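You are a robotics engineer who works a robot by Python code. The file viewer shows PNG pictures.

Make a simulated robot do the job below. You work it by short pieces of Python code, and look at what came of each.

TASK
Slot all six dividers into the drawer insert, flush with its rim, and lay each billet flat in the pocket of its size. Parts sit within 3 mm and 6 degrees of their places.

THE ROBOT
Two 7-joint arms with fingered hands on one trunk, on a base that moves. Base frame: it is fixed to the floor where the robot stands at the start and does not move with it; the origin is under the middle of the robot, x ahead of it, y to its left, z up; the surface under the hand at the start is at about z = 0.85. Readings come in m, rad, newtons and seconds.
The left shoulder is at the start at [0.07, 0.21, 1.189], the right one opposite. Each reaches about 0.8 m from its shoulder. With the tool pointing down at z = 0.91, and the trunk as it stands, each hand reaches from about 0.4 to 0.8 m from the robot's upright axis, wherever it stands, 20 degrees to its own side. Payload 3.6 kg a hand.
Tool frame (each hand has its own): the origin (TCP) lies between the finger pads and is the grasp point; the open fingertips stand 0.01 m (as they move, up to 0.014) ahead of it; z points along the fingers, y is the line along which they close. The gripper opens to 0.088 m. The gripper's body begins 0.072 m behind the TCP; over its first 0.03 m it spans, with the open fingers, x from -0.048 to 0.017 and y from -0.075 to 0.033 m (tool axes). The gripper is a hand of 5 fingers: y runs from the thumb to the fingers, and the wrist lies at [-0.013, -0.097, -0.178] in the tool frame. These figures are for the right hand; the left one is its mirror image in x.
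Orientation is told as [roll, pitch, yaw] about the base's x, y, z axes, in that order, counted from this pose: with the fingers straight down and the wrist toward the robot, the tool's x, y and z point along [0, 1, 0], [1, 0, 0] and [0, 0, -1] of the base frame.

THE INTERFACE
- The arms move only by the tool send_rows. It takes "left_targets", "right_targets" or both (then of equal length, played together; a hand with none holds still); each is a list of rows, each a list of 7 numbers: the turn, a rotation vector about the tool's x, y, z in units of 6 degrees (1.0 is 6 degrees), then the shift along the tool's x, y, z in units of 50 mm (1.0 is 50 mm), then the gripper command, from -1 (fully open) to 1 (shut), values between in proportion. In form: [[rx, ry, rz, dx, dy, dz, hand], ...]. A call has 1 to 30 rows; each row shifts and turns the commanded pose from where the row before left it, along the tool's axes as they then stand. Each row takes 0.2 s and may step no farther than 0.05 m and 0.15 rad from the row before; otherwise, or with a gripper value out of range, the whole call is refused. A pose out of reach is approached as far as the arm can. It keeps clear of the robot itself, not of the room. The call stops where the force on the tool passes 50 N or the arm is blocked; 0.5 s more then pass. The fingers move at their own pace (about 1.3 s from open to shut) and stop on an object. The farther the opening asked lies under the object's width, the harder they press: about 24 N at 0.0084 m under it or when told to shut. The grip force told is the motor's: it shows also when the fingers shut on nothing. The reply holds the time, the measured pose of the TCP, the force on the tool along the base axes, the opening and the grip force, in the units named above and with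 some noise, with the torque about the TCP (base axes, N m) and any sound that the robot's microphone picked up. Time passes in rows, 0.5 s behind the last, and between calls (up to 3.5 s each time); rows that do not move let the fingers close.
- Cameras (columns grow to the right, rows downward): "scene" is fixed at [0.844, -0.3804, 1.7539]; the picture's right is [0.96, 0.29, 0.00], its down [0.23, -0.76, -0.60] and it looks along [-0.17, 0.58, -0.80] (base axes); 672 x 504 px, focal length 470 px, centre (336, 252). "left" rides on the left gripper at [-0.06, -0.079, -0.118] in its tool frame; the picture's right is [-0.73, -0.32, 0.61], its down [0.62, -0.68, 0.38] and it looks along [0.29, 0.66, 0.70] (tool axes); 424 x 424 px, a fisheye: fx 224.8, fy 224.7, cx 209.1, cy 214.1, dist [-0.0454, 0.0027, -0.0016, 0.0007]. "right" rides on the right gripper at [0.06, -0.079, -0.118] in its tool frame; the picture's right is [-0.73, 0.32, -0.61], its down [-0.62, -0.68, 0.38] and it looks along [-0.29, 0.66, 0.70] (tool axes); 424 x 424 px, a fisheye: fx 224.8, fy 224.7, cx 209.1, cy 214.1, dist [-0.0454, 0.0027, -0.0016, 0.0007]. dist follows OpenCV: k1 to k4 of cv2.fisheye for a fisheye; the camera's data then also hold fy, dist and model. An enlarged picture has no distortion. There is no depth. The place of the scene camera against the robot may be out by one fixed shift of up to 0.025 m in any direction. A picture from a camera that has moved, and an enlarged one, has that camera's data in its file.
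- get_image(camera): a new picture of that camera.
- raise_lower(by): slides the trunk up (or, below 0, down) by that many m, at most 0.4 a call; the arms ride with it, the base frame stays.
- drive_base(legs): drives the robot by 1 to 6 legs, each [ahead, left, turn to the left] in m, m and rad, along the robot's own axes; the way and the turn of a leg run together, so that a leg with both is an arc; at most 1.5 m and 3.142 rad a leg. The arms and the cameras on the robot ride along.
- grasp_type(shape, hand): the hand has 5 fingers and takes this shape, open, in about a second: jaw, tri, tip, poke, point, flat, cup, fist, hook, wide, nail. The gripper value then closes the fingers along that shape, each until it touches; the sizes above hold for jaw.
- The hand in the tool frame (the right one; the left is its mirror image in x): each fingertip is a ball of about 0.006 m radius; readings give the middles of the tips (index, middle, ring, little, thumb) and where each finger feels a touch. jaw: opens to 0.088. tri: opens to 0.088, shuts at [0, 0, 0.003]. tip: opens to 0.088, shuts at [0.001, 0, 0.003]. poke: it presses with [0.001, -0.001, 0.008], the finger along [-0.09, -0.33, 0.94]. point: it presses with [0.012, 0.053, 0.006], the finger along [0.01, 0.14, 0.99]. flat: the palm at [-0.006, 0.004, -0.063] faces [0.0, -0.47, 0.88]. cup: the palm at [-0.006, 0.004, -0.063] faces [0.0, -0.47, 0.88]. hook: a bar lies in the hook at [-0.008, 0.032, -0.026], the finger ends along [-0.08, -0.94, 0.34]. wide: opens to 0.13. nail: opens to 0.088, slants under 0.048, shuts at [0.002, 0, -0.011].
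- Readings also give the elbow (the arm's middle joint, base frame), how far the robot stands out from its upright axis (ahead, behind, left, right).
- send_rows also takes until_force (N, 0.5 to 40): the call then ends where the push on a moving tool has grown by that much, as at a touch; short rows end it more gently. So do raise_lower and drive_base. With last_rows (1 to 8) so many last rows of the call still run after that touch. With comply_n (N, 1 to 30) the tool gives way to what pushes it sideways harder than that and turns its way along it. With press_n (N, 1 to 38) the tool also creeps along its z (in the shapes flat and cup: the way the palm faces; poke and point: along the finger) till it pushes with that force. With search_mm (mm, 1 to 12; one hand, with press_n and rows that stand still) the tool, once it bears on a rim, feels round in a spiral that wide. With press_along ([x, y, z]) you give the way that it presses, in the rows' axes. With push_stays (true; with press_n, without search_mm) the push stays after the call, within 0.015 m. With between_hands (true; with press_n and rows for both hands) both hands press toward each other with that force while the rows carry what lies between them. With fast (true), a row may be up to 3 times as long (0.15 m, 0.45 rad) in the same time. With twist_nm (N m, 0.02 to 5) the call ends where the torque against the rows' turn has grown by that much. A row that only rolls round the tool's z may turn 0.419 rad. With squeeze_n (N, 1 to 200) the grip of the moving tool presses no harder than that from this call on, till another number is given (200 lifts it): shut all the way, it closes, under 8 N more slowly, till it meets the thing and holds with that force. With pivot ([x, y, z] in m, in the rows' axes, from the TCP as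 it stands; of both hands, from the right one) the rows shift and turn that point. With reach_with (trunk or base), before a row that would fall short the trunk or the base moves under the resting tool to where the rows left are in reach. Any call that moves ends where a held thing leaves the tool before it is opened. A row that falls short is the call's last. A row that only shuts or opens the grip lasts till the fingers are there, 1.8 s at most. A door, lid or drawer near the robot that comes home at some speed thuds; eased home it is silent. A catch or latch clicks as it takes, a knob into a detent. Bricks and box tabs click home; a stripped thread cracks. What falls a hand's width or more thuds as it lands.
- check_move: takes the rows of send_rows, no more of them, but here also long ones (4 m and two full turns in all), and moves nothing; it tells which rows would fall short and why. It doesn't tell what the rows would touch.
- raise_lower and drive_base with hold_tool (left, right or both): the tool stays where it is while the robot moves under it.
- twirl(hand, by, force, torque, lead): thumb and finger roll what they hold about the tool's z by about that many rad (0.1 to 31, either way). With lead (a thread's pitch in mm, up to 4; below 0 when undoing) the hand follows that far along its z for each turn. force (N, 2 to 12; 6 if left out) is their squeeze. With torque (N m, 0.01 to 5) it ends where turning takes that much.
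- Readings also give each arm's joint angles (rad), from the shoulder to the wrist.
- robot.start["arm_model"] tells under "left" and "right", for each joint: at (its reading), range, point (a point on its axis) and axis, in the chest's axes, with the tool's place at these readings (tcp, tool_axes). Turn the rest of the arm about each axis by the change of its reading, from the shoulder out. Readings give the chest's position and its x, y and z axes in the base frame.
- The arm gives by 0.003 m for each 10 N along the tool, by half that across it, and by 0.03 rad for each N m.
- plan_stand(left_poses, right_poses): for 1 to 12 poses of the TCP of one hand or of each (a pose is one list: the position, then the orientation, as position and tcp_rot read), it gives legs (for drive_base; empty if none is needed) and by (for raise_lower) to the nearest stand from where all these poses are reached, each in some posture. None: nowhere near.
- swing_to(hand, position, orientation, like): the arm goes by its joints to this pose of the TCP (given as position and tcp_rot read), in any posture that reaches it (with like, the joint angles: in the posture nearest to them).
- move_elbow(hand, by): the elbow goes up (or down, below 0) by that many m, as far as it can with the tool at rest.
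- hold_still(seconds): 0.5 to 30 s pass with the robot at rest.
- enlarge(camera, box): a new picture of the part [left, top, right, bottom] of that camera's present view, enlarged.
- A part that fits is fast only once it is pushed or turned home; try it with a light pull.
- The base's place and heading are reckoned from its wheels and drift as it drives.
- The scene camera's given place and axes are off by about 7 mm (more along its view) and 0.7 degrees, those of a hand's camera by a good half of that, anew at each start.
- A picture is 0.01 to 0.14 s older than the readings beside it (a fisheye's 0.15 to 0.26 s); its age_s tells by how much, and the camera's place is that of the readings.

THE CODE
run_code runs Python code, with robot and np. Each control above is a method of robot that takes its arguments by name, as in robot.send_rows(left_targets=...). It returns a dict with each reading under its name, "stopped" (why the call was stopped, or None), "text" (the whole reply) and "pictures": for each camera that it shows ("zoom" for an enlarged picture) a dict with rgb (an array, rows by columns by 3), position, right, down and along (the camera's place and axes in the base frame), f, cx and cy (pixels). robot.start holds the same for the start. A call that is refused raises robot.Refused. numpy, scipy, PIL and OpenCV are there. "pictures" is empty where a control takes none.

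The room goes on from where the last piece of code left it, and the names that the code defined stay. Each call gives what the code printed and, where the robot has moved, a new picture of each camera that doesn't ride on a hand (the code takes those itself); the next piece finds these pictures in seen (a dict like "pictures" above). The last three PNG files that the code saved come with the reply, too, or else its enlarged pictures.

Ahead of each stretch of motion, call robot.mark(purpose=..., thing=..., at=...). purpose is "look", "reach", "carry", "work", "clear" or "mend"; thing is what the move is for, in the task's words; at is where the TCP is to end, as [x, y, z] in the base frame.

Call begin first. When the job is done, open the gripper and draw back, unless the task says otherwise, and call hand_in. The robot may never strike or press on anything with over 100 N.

Request:
begin()

```text
The code runs in /workdir/runs/start0.
clock: 0.0
left_position: [0.3792, 0.3668, 1.0843]
left_tcp_rot: [-0.004, 0.003, 0.001]
left_force: [0.1, 0.4, 0.4]
left_wrist_torque: [0.0, -0.01, 0.03]
left_opening: 0.088
left_finger_force: 0.1
left_shape: jaw
left_fingertips: [[-0.0051, 0.0489, 0.002], [0.0088, 0.0496, 0.0032], [0.0223, 0.0505, 0.0], [0.0363, 0.0476, -0.0161], [0.0003, -0.0501, 0.0007]]
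left_joint angles: [0.473, 2.199, -0.511, 2.37, 1.597, -0.656, 0.672]
left_elbow: [0.0145, 0.4666, 1.3512]
right_position: [0.5693, -0.0071, 1.1379]
right_tcp_rot: [-0.001, 0.003, 0.001]
right_force: [-0.4, 0.1, 0.1]
right_wrist_torque: [0.0, 0.01, 0.01]
right_opening: 0.0876
right_finger_force: 0.0
right_shape: jaw
right_fingertips: [[0.0049, 0.0494, 0.0022], [-0.0098, 0.0501, 0.0033], [-0.0234, 0.0494, 0.0], [-0.0355, 0.0478, -0.0165], [0.0, -0.0505, 0.001]]
right_joint angles: [1.934, 0.344, -1.644, 1.593, -1.845, 1.412, -1.861]
right_elbow: [0.3493, -0.2845, 1.2944]
trunk travel left (down, up): [-0.725, 0.215]
robot x, y, heading: [0.0012, -0.0009, -0.001]
stands out: [0.633, 0.267, 0.544, 0.347]
chest position: [0.0032, 0.002, 1.1886]
chest axes: [[1.0, 0.0, -0.0022], [0.0, 1.0, -0.0012], [0.0022, 0.0012, 1.0]]
at 0 s; pictures: scene
```

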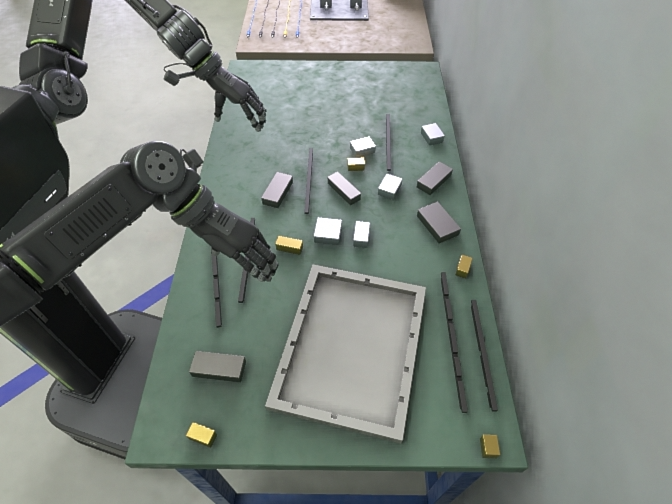

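```python
import numpy as np, cv2
from PIL import Image
print(robot.start.keys())
p=robot.start['pictures']['scene']
print({k:v for k,v in p.items() if k!='rgb'})
print(robot.start['arm_model'])
r=robot.enlarge(camera='scene',box=[250,250,450,450]); 
print(r['text'])
print({k:(v if k!='rgb' else v.shape) for k,v in r['pictures']['zoom'].items()})
```

```text
dict_keys(['stopped', 'text', 'clock', 'left_position', 'left_tcp_rot', 'left_force', 'left_wrist_torque', 'left_opening', 'left_finger_force', 'left_shape', 'left_fingertips', 'left_joint angles', 'left_elbow', 'right_position', 'right_tcp_rot', 'right_force', 'right_wrist_torque', 'right_opening', 'right_finger_force', 'right_shape', 'right_fingertips', 'right_joint angles', 'right_elbow', 'trunk travel left (down, up)', 'robot x, y, heading', 'stands out', 'chest position', 'chest axes', 'pictures', 'arm_model'])
{'position': array([ 0.844 , -0.3804,  1.7539]), 'right': array([0.9575, 0.2884, 0.    ]), 'down': array([ 0.2298, -0.7629, -0.6043]), 'along': array([-0.1743,  0.5786, -0.7967]), 'f': 470.1, 'cx': 336.0, 'cy': 252.0, 'age_s': 0.102}
{'left': {'at': [0.47281, 2.19999, -0.51086, 2.37051, 1.59733, -0.65642, 0.67108], 'range': [[-1.15192, 2.96706], [-0.40143, 2.56563], [-2.56563, 2.56563], [0.03491, 2.51327], [-2.86234, 2.86234], [-1.41372, 1.41372], [-3.00197, 3.00197]], 'point': [[0.0674, 0.1409, 0.0005], [0.0674, 0.2089, 0.0005], [0.0427, 0.2832, 0.0488], [0.0127, 0.4651, 0.1628], [0.1073, 0.4522, 0.1425], [0.2775, 0.3771, 0.0746], [0.3108, 0.3772, 0.0308]], 'axis': [[0.0, -1.0, -0.0012], [0.8893, -0.0005, 0.4574], [0.2691, -0.8079, -0.5243], [-0.1121, 0.5143, -0.8502], [-0.8596, 0.379, 0.3427], [-0.4954, -0.7827, -0.3769], [-0.6044, -0.0011, 0.7967]], 'slides': [False, False, False, False, False, False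, False], 'tcp': [0.375, 0.3647, -0.1029], 'tool_axes': [[-0.0001, 1.0, 0.0013], [1.0, 0.0001, 0.0033], [0.0033, 0.0013, -1.0]]}, 'right': {'at': [1.934, 0.3447, -1.64375, 1.59383, -1.84464, 1.4118, -1.8607], 'range': [[-1.15192, 2.96706], [-0.40143, 2.56563], [-2.56563, 2.56563], [0.03491, 2.51327], [-2.86234, 2.86234], [-1.41372, 1.41372], [-3.00197, 3.00197]], 'point': [[0.0674, -0.1438, 0.0001], [0.0674, -0.2117, 0.0], [0.1483, -0.2428, 0.031], [0.347, -0.2882, 0.1046], [0.4027, -0.2092, 0.1187], [0.4661, -0.0218, 0.1278], [0.4994, -0.0218, 0.084]], 'axis': [[0.0, -1.0, -0.0012], [0.3573, 0.0011, -0.934], [0.879, -0.3383, 0.3359], [-0.3334, 0.0674, 0.9404], [0.3205, 0.9462, 0.0458], [-0.7634, 0.2866, -0.5789], [0.6045, 0.0012, -0.7966]], 'slides': [False, False, False, False, False, False, False], 'tcp': [0.5636, -0.009, -0.0497], 'tool_axes': [[-0.0001, 1.0, 0.0014], [1.0, 0.0001, 0.0033], [0.0033, 0.0014, -1.0]]}}
2.52 times; it has an f, cx and cy of its own
{'position': array([ 0.844 , -0.3804,  1.7539]), 'right': array([0.9575, 0.2884, 0.    ]), 'down': array([ 0.2298, -0.7629, -0.6043]), 'along': array([-0.1743,  0.5786, -0.7967]), 'f': 1184.6, 'cx': 300.7, 'cy': 5.0, 'age_s': 0.102, 'rgb': (504, 672, 3)}
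at 0 s; pictures: 002_zoom.png
```

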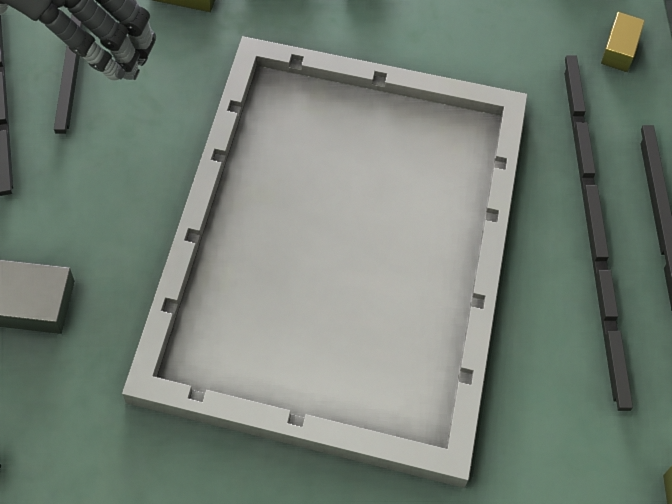

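```python
import os
Z={}
def zoom(name,box,cam='scene',save=True):
    r=robot.enlarge(camera=cam,box=box)
    z=r['pictures']['zoom']; Z[name]=z
    if save: Image.fromarray(z['rgb']).save(f'{name}.png')
    return z
zoom('a',[420,260,540,350]); zoom('b',[420,335,540,425]); zoom('c',[170,230,300,335])
```

```text
at 0 s; pictures: a.png, b.png, c.png
```

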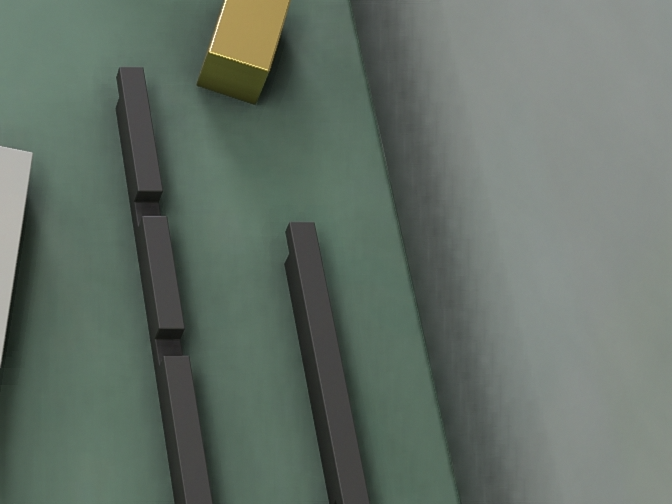

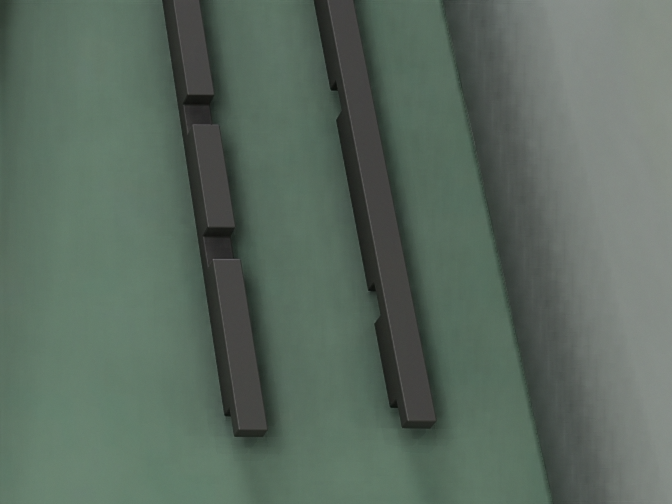

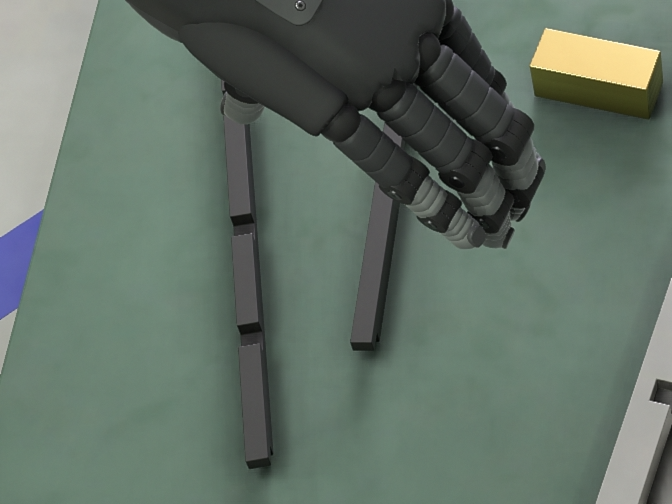

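```python
zoom('d',[250,130,370,220]); zoom('e',[340,105,460,195]); zoom('f',[300,190,480,285])
```

```text
at 0 s; pictures: d.png, e.png, f.png
```

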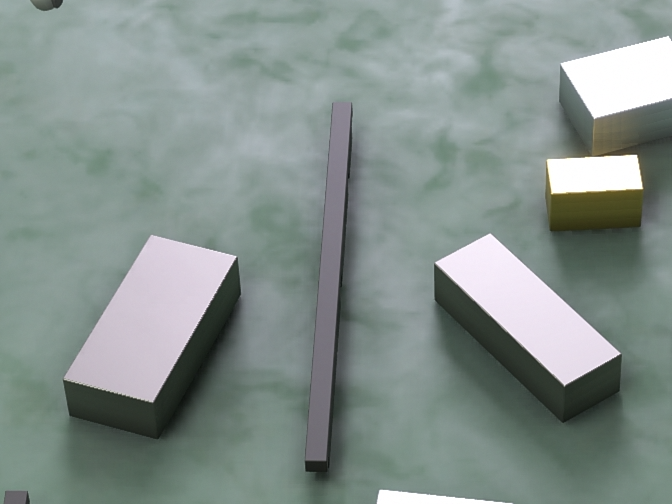

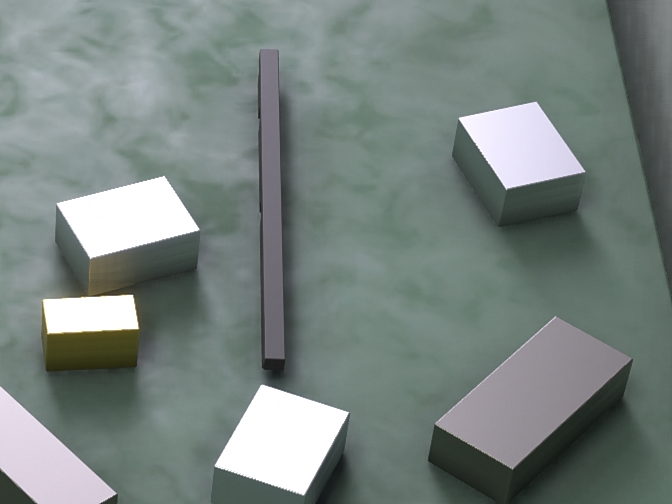

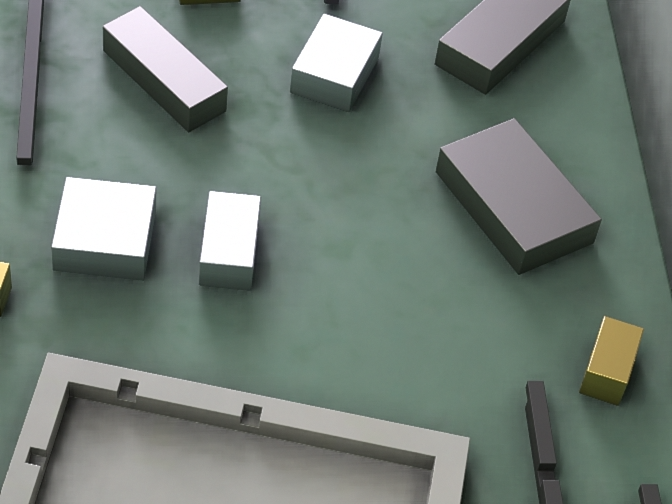

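```python
S=robot.start['pictures']['scene']
def mosaic(x0=112,y0=84,nx=4,ny=5):
    M=np.zeros((504*6,672*6,3),np.uint8); info=[]
    for j in range(ny):
        for i in range(nx):
            l=x0+112*i; t=y0+84*j
            z=robot.enlarge(camera='scene',box=[l,t,l+112,t+84])['pictures']['zoom']
            info.append((l,t,z['f'],z['cx'],z['cy']))
            M[t*6:t*6+504,l*6:l*6+672]=z['rgb']
    return M,info
M0,info=mosaic()
print(info[:6])
np.save('M0.npy',M0)
Image.fromarray(M0[500:,670:3360]).resize((1345,1262),Image.LANCZOS).save('m.png')
```

```text
[(112, 84, 2820.6, 1344.0, 1008.0), (224, 84, 2820.6, 672.0, 1008.0), (336, 84, 2820.6, 0.0, 1008.0), (448, 84, 2820.6, -672.0, 1008.0), (112, 168, 2820.6, 1344.0, 504.0), (224, 168, 2820.6, 672.0, 504.0)]
at 0 s; pictures: m.png
```

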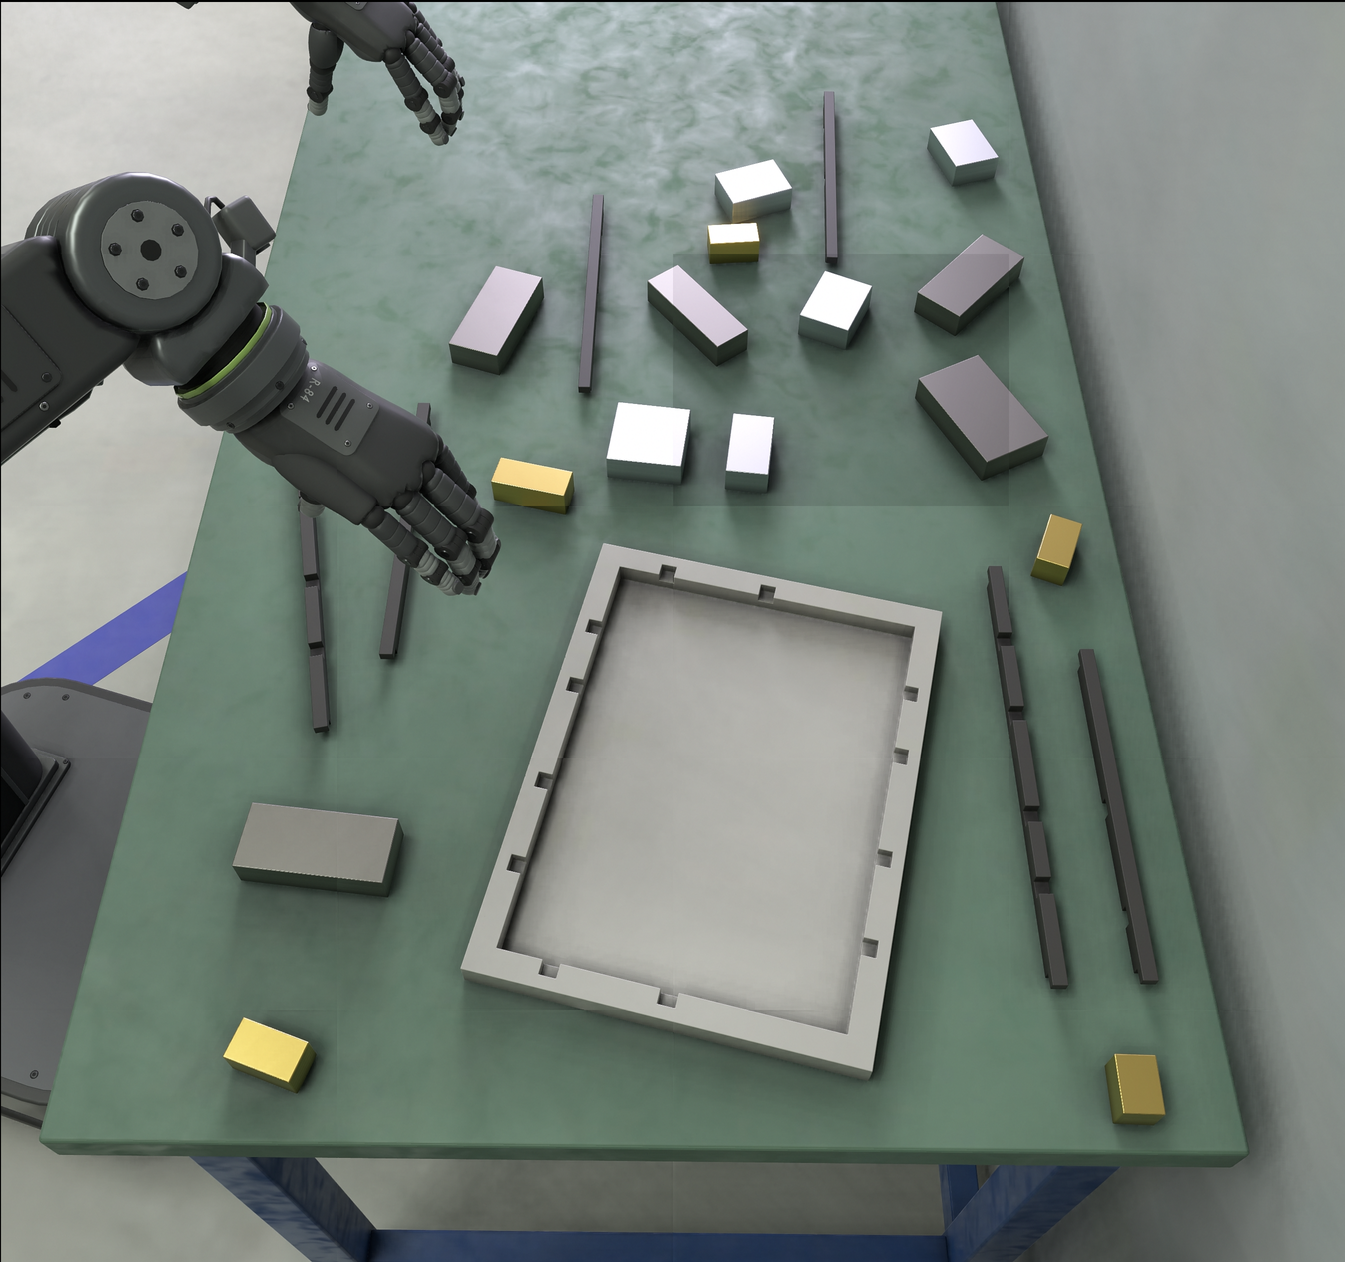

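```python
class Cam:
    def __init__(s,pos,right,down,along,f,cx,cy,fy=None,dist=None):
        s.p=np.array(pos,float); R=np.array([right,down,along],float)
        u,_,vt=np.linalg.svd(R); s.R=u@vt
        s.f=f; s.fy=fy or f; s.cx=cx; s.cy=cy; s.dist=dist
    def proj(s,P):
        P=np.asarray(P,float); q=(P-s.p)@s.R.T
        a=q[...,0]/q[...,2]; b=q[...,1]/q[...,2]
        if s.dist is not None:
            rr=np.hypot(q[...,0],q[...,1])+1e-12; th=np.arctan2(rr,q[...,2]); k=s.dist
            td=th*(1+k[0]*th**2+k[1]*th**4+k[2]*th**6+k[3]*th**8)
            a=q[...,0]/rr*td; b=q[...,1]/rr*td
        return np.stack([s.f*a+s.cx,s.fy*b+s.cy],-1)
    def ray(s,uv):
        uv=np.asarray(uv,float); a=(uv[...,0]-s.cx)/s.f; b=(uv[...,1]-s.cy)/s.fy
        if s.dist is not None:
            td=np.hypot(a,b)+1e-12; th=td.copy(); k=s.dist
            for _ in range(20): th=td/(1+k[0]*th**2+k[1]*th**4+k[2]*th**6+k[3]*th**8)
            d=np.stack([a/td*np.sin(th),b/td*np.sin(th),np.cos(th)],-1)
        else: d=np.stack([a,b,np.ones_like(a)],-1)
        d=d@s.R; return d/np.linalg.norm(d,axis=-1,keepdims=True)
    def onz(s,uv,z):
        d=s.ray(uv); t=(z-s.p[2])/d[...,2]; return s.p+d*t[...,None]
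def camof(p): return Cam(p['position'],p['right'],p['down'],p['along'],p['f'],p['cx'],p['cy'],p.get('fy'),p.get('dist'))
C0=Cam(S['position'],S['right'],S['down'],S['along'],2820.6,2016,1512)
def ortho(img,cam,z,xr,yr,res=0.0008):
    # picture: x to the right, y up
    xs=np.arange(xr[0],xr[1],res); ys=np.arange(yr[1],yr[0],-res)
    X,Y=np.meshgrid(xs,ys); uv=cam.proj(np.stack([X,Y,np.full_like(X,z)],-1))-0.5
    return cv2.remap(img,uv[...,0].astype(np.float32),uv[...,1].astype(np.float32),cv2.INTER_LINEAR)
def grid(o,xr,yr,res,step=0.1):
    o=o.copy()
    for x in np.arange(np.ceil(xr[0]/step)*step,xr[1],step):
        u=int(round((x-xr[0])/res)); cv2.line(o,(u,0),(u,o.shape[0]),(255,255,0),1); cv2.putText(o,f'{x:.2f}',(u+2,14),0,0.5,(255,255,0),1)
    for y in np.arange(np.ceil(yr[0]/step)*step,yr[1],step):
        v=int(round((yr[1]-y)/res)); cv2.line(o,(0,v),(o.shape[1],v),(255,255,0),1); cv2.putText(o,f'{y:.2f}',(2,v-2),0,0.5,(255,255,0),1)
    return o
xr=(0.2,1.25); yr=(-0.4,0.9)
Image.fromarray(grid(ortho(M0,C0,0.87,xr,yr,0.001),xr,yr,0.001)).save('o.png')
def crop(img,c,w,sc,gamma=1.0):
    x0=int(c[0]-w[0]/2); y0=int(c[1]-w[1]/2)
    a=img[y0:y0+w[1],x0:x0+w[0]]
    a=cv2.resize(a,None,fx=sc,fy=sc,interpolation=cv2.INTER_CUBIC)
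    if gamma!=1: a=(255*(a/255.)**gamma).astype(np.uint8)
    return a,(x0,y0)
Image.fromarray(M0[1550:2700,1550:2600]).save('ins.png')
Image.fromarray((255*(M0[1600:2520,2600:3050]/255.)**0.6).astype(np.uint8)).resize((675,1380)).save('div.png')
```

```text
at 0 s; pictures: o.png, ins.png, div.png
```

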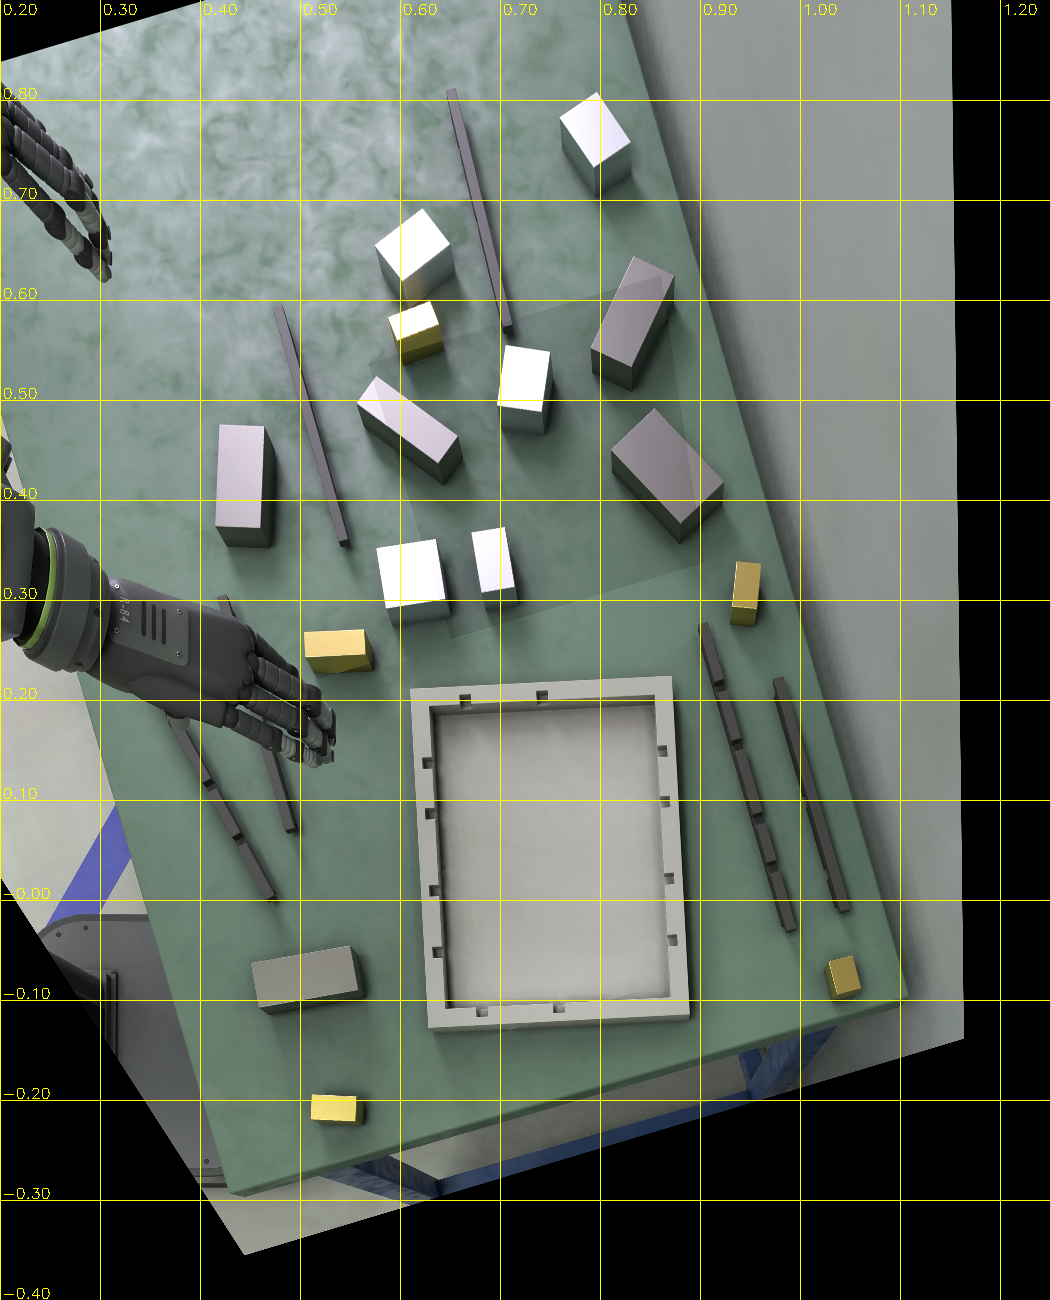

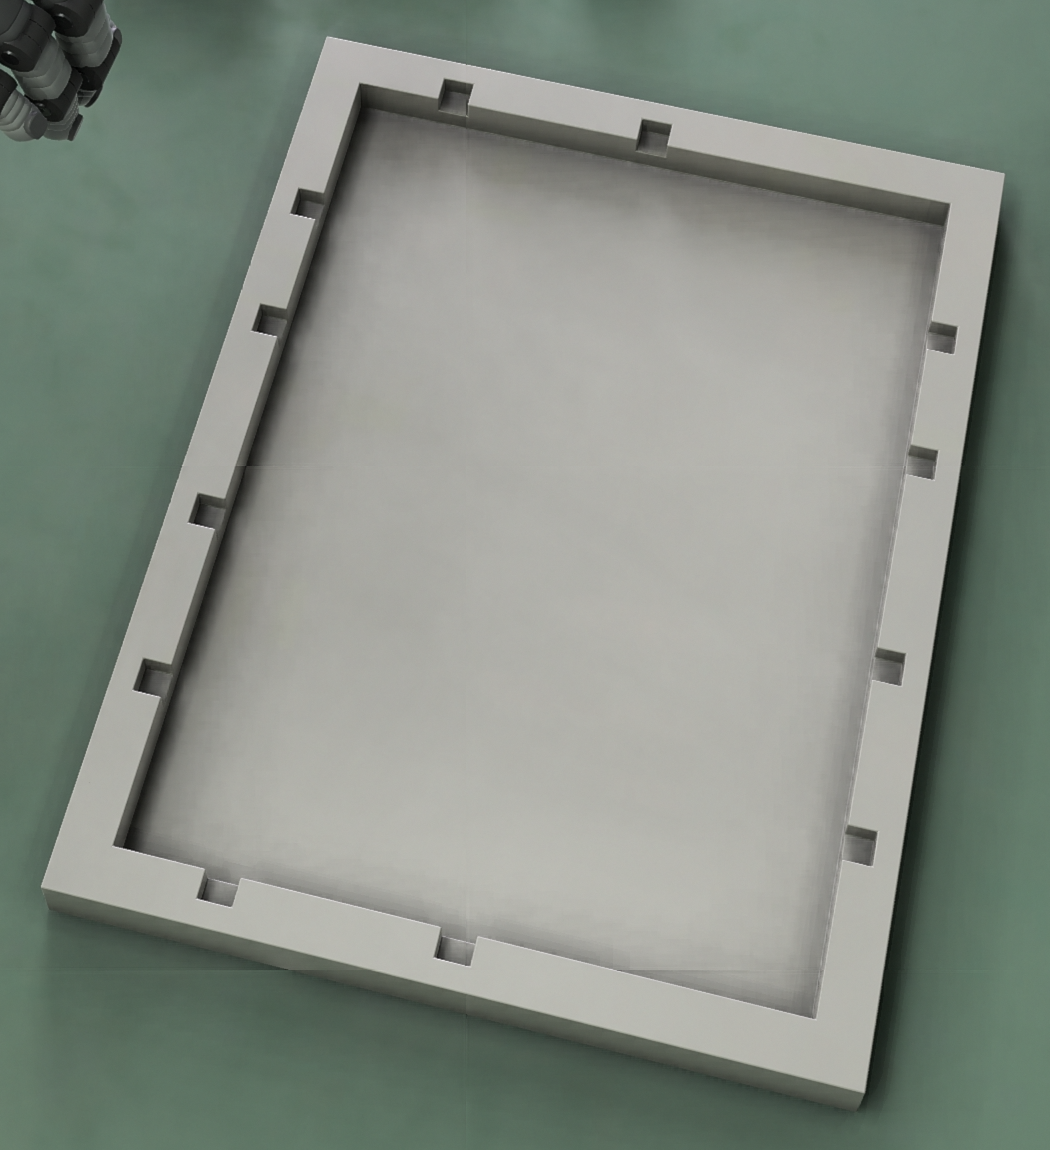

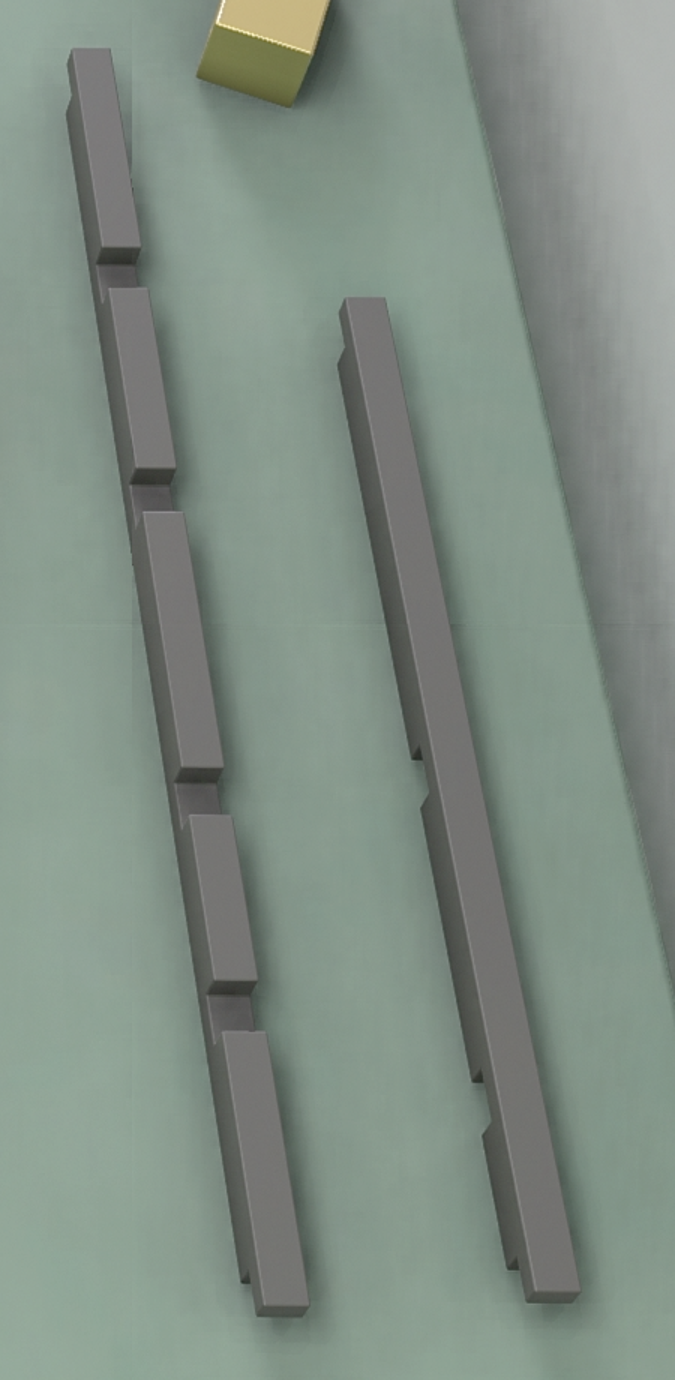

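```python
from scipy.optimize import least_squares
from scipy.spatial.transform import Rotation as Rot
from scipy.ndimage import map_coordinates, gaussian_filter
def Rz(a): c,s=np.cos(a),np.sin(a); return np.array([[c,-s,0],[s,c,0],[0,0,1.]])
def prep(img,sig=0.8):
    a=(img.astype(np.float32)/255.)**0.6
    return np.stack([gaussian_filter(a[...,k],sig) for k in range(3)],0)
def find_edges(G,cam,segs,rad=5,step=4,trim=3,thr=0.008,mask=None):
    # segs (N,2,3) -> observations: seg idx, t, uv, normal, strength
    I=[];T=[]
    uv=cam.proj(segs)
    for i,(a,b) in enumerate(uv):
        L=np.linalg.norm(b-a)
        if L<2*trim+1 or L>5000: continue
        n=max(1,int((L-2*trim)/step))
        t=(trim+(np.arange(n)+0.5)*(L-2*trim)/n)/L
        I+= [i]*n; T+=list(t)
    I=np.array(I,int);T=np.array(T)
    P=segs[I,0]+(segs[I,1]-segs[I,0])*T[:,None]
    u=cam.proj(P); d=cam.proj(P+(segs[I,1]-segs[I,0])*1e-3)-u; d/=np.linalg.norm(d,axis=1,keepdims=True)
    nrm=np.stack([-d[:,1],d[:,0]],1)
    H,W=G.shape[1:]
    ok=(u[:,0]>rad+2)&(u[:,0]<W-rad-2)&(u[:,1]>rad+2)&(u[:,1]<H-rad-2)&(((P-cam.p)@cam.R[2])>0)
    if mask is not None: ok&=mask(P,u)
    I,T,u,d,nrm=I[ok],T[ok],u[ok],d[ok],nrm[ok]
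    s=np.arange(-rad-0.5,rad+0.51,0.25)
    prof=0
    for al in (-1.5,0,1.5):
        q=u[:,None,:]+nrm[:,None,:]*s[None,:,None]+d[:,None,:]*al-0.5
        prof=prof+np.stack([map_coordinates(G[k],[q[...,1],q[...,0]],order=1) for k in range(3)],-1)/3
    g=np.linalg.norm(prof[:,4:]-prof[:,:-4],axis=-1)/np.sqrt(3); sm=s[2:-2]
    gw=g*np.exp(-0.5*(sm/(rad*1.0))**2)
    k=gw.argmax(1); st=g[np.arange(len(k)),k]
    w=np.clip(g-0.6*st[:,None],0,None)*(np.abs(sm[None,:]-sm[k][:,None])<1.6)
    off=(w*sm).sum(1)/(w.sum(1)+1e-12)
    ok=(st>thr)&(k>0)&(k<len(sm)-1)
    return I[ok],T[ok],(u+nrm*off[:,None])[ok],nrm[ok],st[ok]
def edge_res(cam,segs,ob):
    I,T,uv,n,st=ob
    P=segs[I,0]+(segs[I,1]-segs[I,0])*T[:,None]
    return ((cam.proj(P)-uv)*n).sum(1)
def fit(G,cam,model,p0,rads=(6,4,2.5,2),free=None,prior=None,**kw):
    p=np.array(p0,float); free=np.arange(len(p)) if free is None else np.array(free)
    for rad in rads:
        ob=find_edges(G,cam,model(p),rad,**kw); pb=p.copy()
        def f(x):
            q=pb.copy(); q[free]=x
            return np.r_[edge_res(cam,model(q),ob),(x-pb[free])*5]
        r=least_squares(f,p[free],loss='soft_l1',f_scale=0.4,x_scale=1e-3); p[free]=r.x
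    e=edge_res(cam,model(p),ob)
    return p,np.median(np.abs(e)),len(e)
def draw(img,cam,segs,col=(255,0,0),off=(0,0),sc=1):
    for a,b in segs:
        P=a+(b-a)*np.linspace(0,1,8 if cam.dist is not None else 2)[:,None]
        if (((P-cam.p)@cam.R[2])<0.01).any(): continue
        uv=((cam.proj(P)-np.array(off))*sc-0.5)*16
        cv2.polylines(img,[uv.astype(np.int32)],False,col,1,cv2.LINE_AA,4)
    return img
G0=prep(M0)
o=np.array([1550,1550])
ZT=0.85
outer=C0.onz(np.array([(327,37),(1004,174),(864,1093),(41,886)])+o,0.87)
inner=C0.onz(np.array([(360,84),(949,204),(815,1018),(113,846)])+o,0.87)
print(outer,inner,sep='\n')
for q in (outer,inner): print([round(np.linalg.norm(q[i]-q[(i+1)%4]),4) for i in range(4)])
def vert(cam,top,bot,z):
    P=cam.onz(np.array(top,float),z); zs=np.linspace(z-0.06,z,601)
    e=np.linalg.norm(cam.proj(np.c_[np.tile(P[:2],(601,1)),zs])-np.array(bot),axis=1); return z-zs[e.argmin()],e.min()
print(vert(C0,o+(41,886),o+(48,906),0.87),vert(C0,o+(864,1093),o+(858,1111),0.87),vert(C0,o+(360,84),o+(366,107),0.87),vert(C0,o+(949,204),o+(944,226),0.87))
def sheet(img,cs,w=(200,200),sc=2,nx=3,gamma=0.7,name='s.png',over=None):
    tiles=[]
    for c in cs:
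        a,(x0,y0)=crop(img,c,w,sc,gamma); a=a.copy()
        if over is not None: over(a,(x0,y0),sc)
        cv2.putText(a,f'{x0},{y0}',(2,12),0,0.45,(255,255,0),1); tiles.append(a)
    while len(tiles)%nx: tiles.append(np.zeros_like(tiles[0]))
    Image.fromarray(np.vstack([np.hstack(tiles[i:i+nx]) for i in range(0,len(tiles),nx)])).save(name)
Image.fromarray(M0[640:1540,1520:2870]).save('far.png')
Image.fromarray(M0[1280:2720,1080:1680]).save('near.png')
Image.fromarray(np.vstack([M0[1480:1720,2680:2920],M0[2560:2800,2830:3070]])).resize((480,960)).save('br.png')
```

```text
[[ 0.60979423  0.21131231  0.87      ]
 [ 0.87087894  0.22445311  0.87      ]
 [ 0.8890466  -0.11378421  0.87      ]
 [ 0.62781126 -0.12692528  0.87      ]]
[[ 0.6288062   0.19404131  0.87      ]
 [ 0.85377365  0.20556236  0.87      ]
 [ 0.87010256 -0.09639827  0.87      ]
 [ 0.64491924 -0.10842649  0.87      ]]
[np.float64(0.2614), np.float64(0.3387), np.float64(0.2616), np.float64(0.3387)]
[np.float64(0.2253), np.float64(0.3024), np.float64(0.2255), np.float64(0.3029)]
(np.float64(0.01869999999999994), np.float64(0.04249770732691062)) (np.float64(0.019000000000000017), np.float64(1.0273831406123908)) (np.float64(0.015699999999999936), np.float64(4.784727684348526)) (np.float64(0.015199999999999991), np.float64(0.5840010656829154))
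at 0 s; pictures: far.png, near.png, br.png
```

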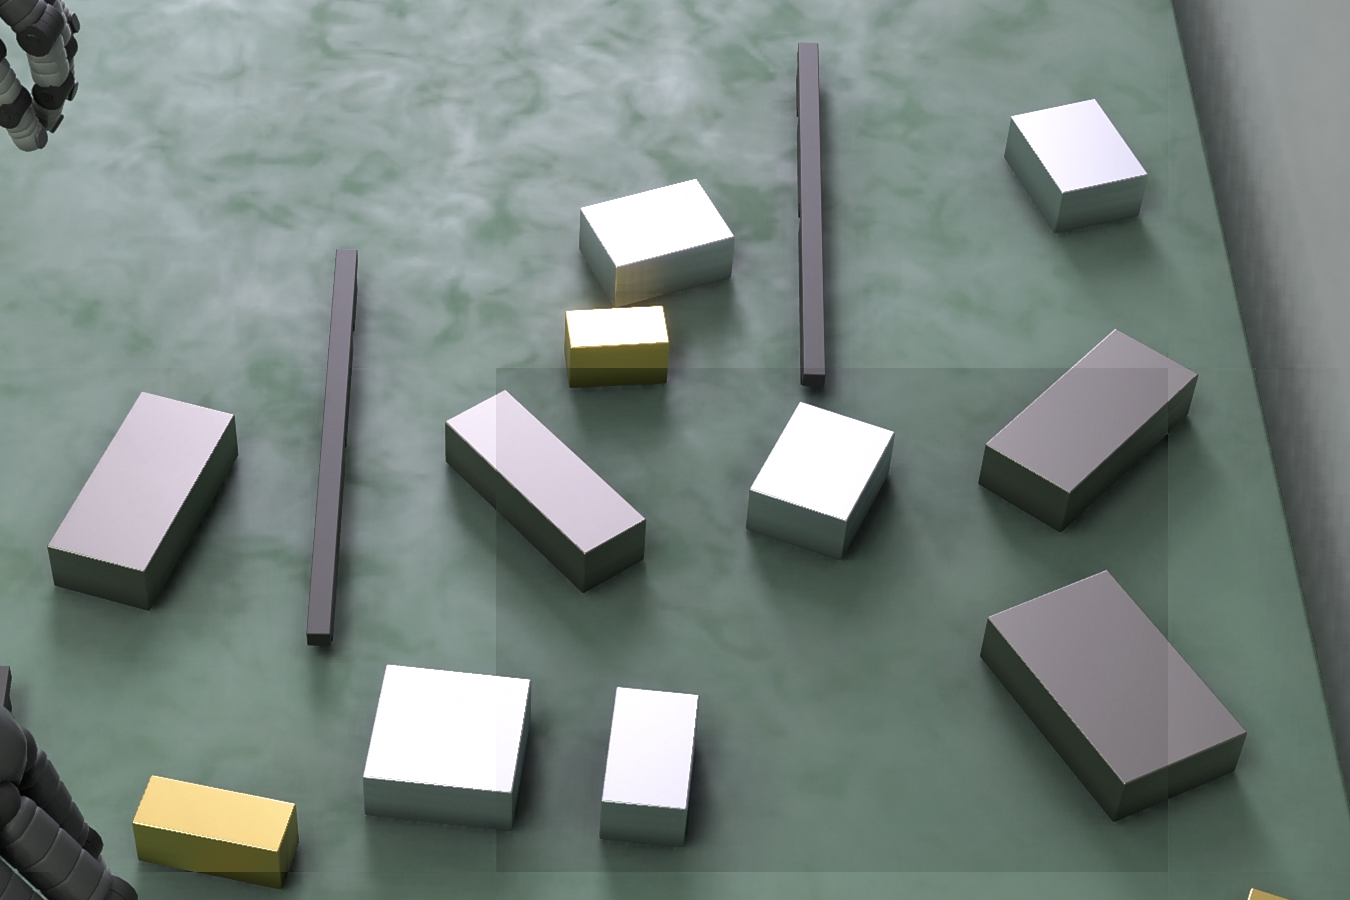

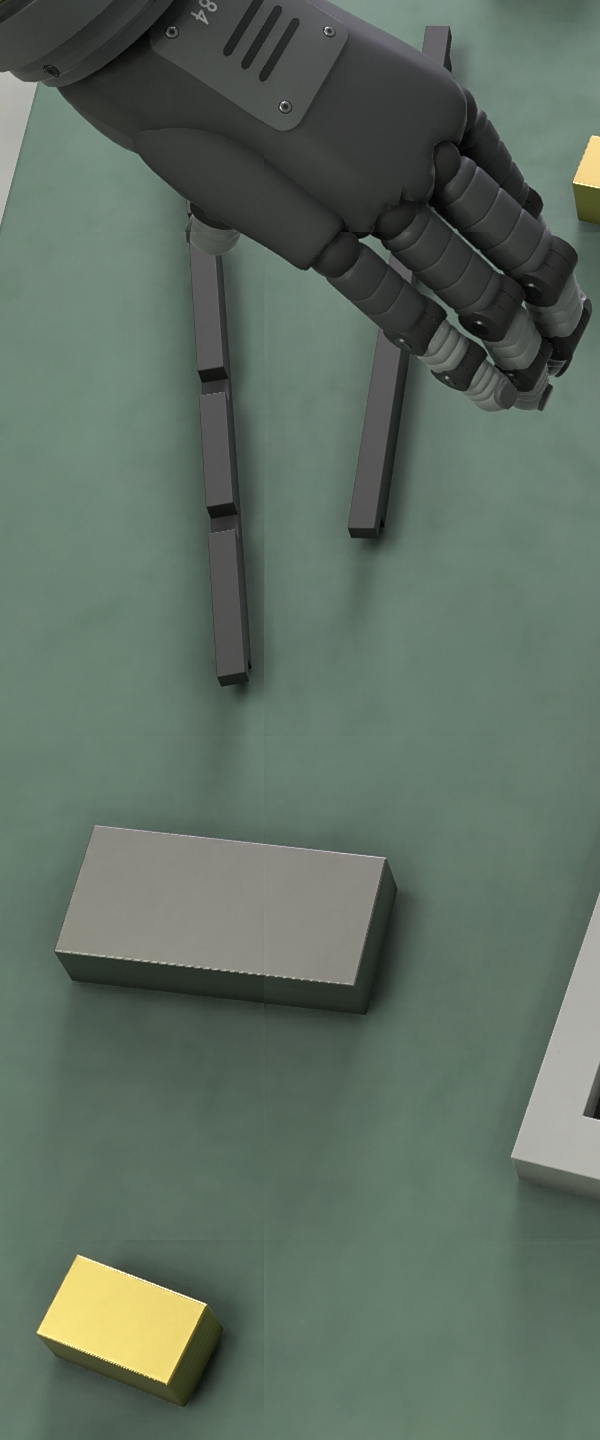

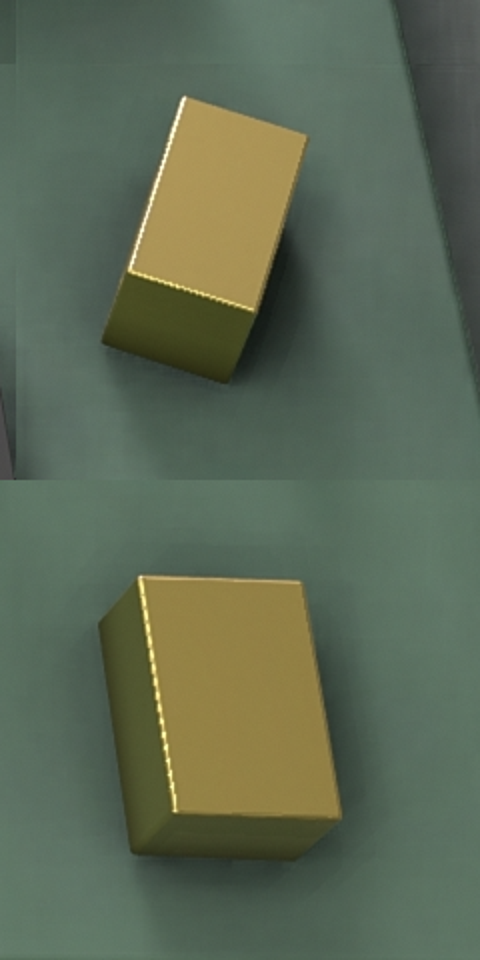

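```python
def boxsegs(cam,x,y,a,L,W,z0,z1,allv=False):
    R=Rz(a); c=np.array([[-1,-1],[1,-1],[1,1],[-1,1]])*np.array([L,W])/2
    top=np.c_[c,np.zeros(4)]@R.T+[x,y,z1]; bot=top.copy(); bot[:,2]=z0
    segs=[(top[i],top[(i+1)%4]) for i in range(4)]
    if allv is False: 
        vis=[]
        for i in range(4):
            m=(top[i]+top[(i+1)%4])/2; n=m-[x,y,z1]; v=cam.p-m
            vis.append(n@v/np.linalg.norm(n)/np.linalg.norm(v)>0.06)
    else: vis=allv
    for i in range(4):
        if vis[i]: segs.append((bot[i],bot[(i+1)%4]))
        if vis[i] or vis[i-1]: segs.append((top[i],bot[i]))
    return np.array(segs),vis
of=np.array([1520,640]); on=np.array([1080,1280])
tops={
'st1':np.array([(142,392),(235,415),(146,570),(48,546)])+of,
'st2':np.array([(505,391),(645,519),(585,553),(445,422)])+of,
'st3':np.array([(1116,329),(1198,375),(1070,492),(986,445)])+of,
'st4':np.array([(1107,570),(1246,733),(1125,784),(988,619)])+of,
'st5':np.array([(95,825),(386,858),(354,985),(55,951)])+on,
'al1':np.array([(580,209),(696,180),(734,236),(617,266)])+of,
'al2':np.array([(1011,116),(1095,100),(1147,174),(1062,192)])+of,
'al3':np.array([(801,402),(894,432),(846,520),(750,489)])+of,
'al4':np.array([(387,665),(531,680),(512,792),(364,777)])+of,
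'al5':np.array([(617,688),(698,695),(686,808),(603,801)])+of,
'br1':np.array([(566,311),(663,307),(668,342),(571,347)])+of,
'br2':np.array([(152,776),(296,804),(280,850),(133,822)])+of,
'br3':np.array([(184,97),(308,136),(254,311),(129,271)])/2+(2680,1480),
'br4':np.array([(78,1255),(207,1304),(168,1384),(37,1333)])+on,
'br5':(np.array([(141,576),(302,581),(341,818),(176,812)])-(0,480))/2+(2830,2560)}
def initbox(P):
    c=P.mean(0); e1=(P[1]-P[0]+P[2]-P[3])/2; e2=(P[3]-P[0]+P[2]-P[1])/2
    if np.linalg.norm(e1)<np.linalg.norm(e2): e1,e2=e2,e1
    a=np.arctan2(e1[1],e1[0]); a=(a+np.pi/4)%np.pi-np.pi/4
    return [c[0],c[1],a,np.linalg.norm(e1),np.linalg.norm(e2)]
B0={}
for k,t in tops.items():
    p=initbox(C0.onz(t,ZT+0.026))+[0.026]
    _,vis=boxsegs(C0,*p[:5],ZT,ZT+p[5])
    p,e,n=fit(G0,C0,lambda p:boxsegs(C0,*p[:5],ZT,ZT+p[5],vis)[0],p,step=2)
    B0[k]=p; print(k,np.round(p[:2],4),round(np.degrees(p[2]),1),np.round(p[3:]*1000,1),round(e,2),n)
# insert: local x = across (base x), local y = along
def insert_segs(p,slots=True):
    x,y,a,z,Wo,Lo,Wi,Li,sw,sd=p[:10]; sx=p[10:12]; sy=p[12:16]
    s=[]
    def rect(W,L): c=np.array([[-1,-1],[1,-1],[1,1],[-1,1]])*np.array([W,L])/2; return [(c[i],c[(i+1)%4]) for i in range(4)]
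    s+=rect(Wo,Lo)
    for sg in (-1,1):
        b=[-Wi/2]+[v for u in sx for v in (u-sw/2,u+sw/2)]+[Wi/2]
        for i in range(0,len(b),2): s.append(((b[i],sg*Li/2),(b[i+1],sg*Li/2)))
        for u in sx:
            q=[(u-sw/2,sg*Li/2),(u-sw/2,sg*(Li/2+sd)),(u+sw/2,sg*(Li/2+sd)),(u+sw/2,sg*Li/2)]
            s+=[(q[i],q[i+1]) for i in range(3)]
        b=[-Li/2]+[v for u in sy for v in (u-sw/2,u+sw/2)]+[Li/2]
        for i in range(0,len(b),2): s.append(((sg*Wi/2,b[i]),(sg*Wi/2,b[i+1])))
        for u in sy:
            q=[(sg*Wi/2,u-sw/2),(sg*(Wi/2+sd),u-sw/2),(sg*(Wi/2+sd),u+sw/2),(sg*Wi/2,u+sw/2)]
            s+=[(q[i],q[i+1]) for i in range(3)]
    s=np.array(s,float); s=np.concatenate([s,np.zeros(s.shape[:2]+(1,))],-1)
    return s@Rz(a).T+[x,y,z]
c=outer.mean(0); a=np.radians(3.0)
loc=lambda uv:(C0.onz(np.array(uv)+o,0.869)-c)@Rz(a)
sx=loc([(458,81),(657,122)])[:,0]; sy=loc([(137,674),(192,508),(256,318),(295,201)])[:,1]
pI=[c[0],c[1],a,0.869,.2617,.339,.2256,.303,.012,.010,*sx,*sy]
pI,e,n=fit(G0,C0,insert_segs,pI,free=[0,1,2]+list(range(4,16)),step=2,rads=(4,3,2,2))
print(np.round(pI,4),e,n)
im=draw(M0[1550:2700,1550:2600].copy(),C0,insert_segs(pI),off=o); Image.fromarray(im).save('ins.png')
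```

```text
st1 [0.4414 0.4201] 87.7 [101.4  44.9  24.5] 0.08 438
st2 [0.6081 0.4759] -36.3 [100.9  33.6  25.1] 0.08 422
st3 [0.8321 0.5836] 64.9 [100.7  45.2  24.8] 0.27 422
st4 [0.867  0.4302] 133.4 [101.1  59.9  24.8] 0.18 548
st5 [ 0.5057 -0.0777] 10.0 [100.3  45.3  24.6] 0.1 654
al1 [0.6132 0.6504] 37.8 [60.4 45.3 24.6] 0.12 309
al2 [0.7952 0.7636] 124.4 [60.5 44.9 25.5] 0.27 301
al3 [0.7238 0.5168] 81.8 [60.7 45.  25.1] 0.19 325
al4 [0.6117 0.3229] 99.1 [60.7 60.2 24.9] 0.18 417
al5 [0.6935 0.3366] 99.7 [60.6 33.8 25.1] 0.15 250
br1 [0.6144 0.5743] 21.1 [45.1 24.9 25. ] 0.18 232
br2 [0.5359 0.254 ] 2.8 [60.2 25.2 24.5] 0.13 322
br3 [0.9457 0.312 ] 84.4 [45.4 25.  24.3] 0.13 209
br4 [ 0.535  -0.2085] -2.7 [44.4 24.9 25.8] 0.11 357
br5 [ 1.0432 -0.0762] 105.0 [34.  24.7 25. ] 0.15 320
[ 7.494e-01  4.930e-02  5.260e-02  8.690e-01  2.624e-01  3.397e-01
  2.262e-01  3.035e-01  1.150e-02  9.700e-03 -7.640e-02  6.000e-04
 -9.500e-02 -3.310e-02  4.400e-02  9.470e-02] 0.23503584490031645 3296
at 0 s; pictures: ins.png
```

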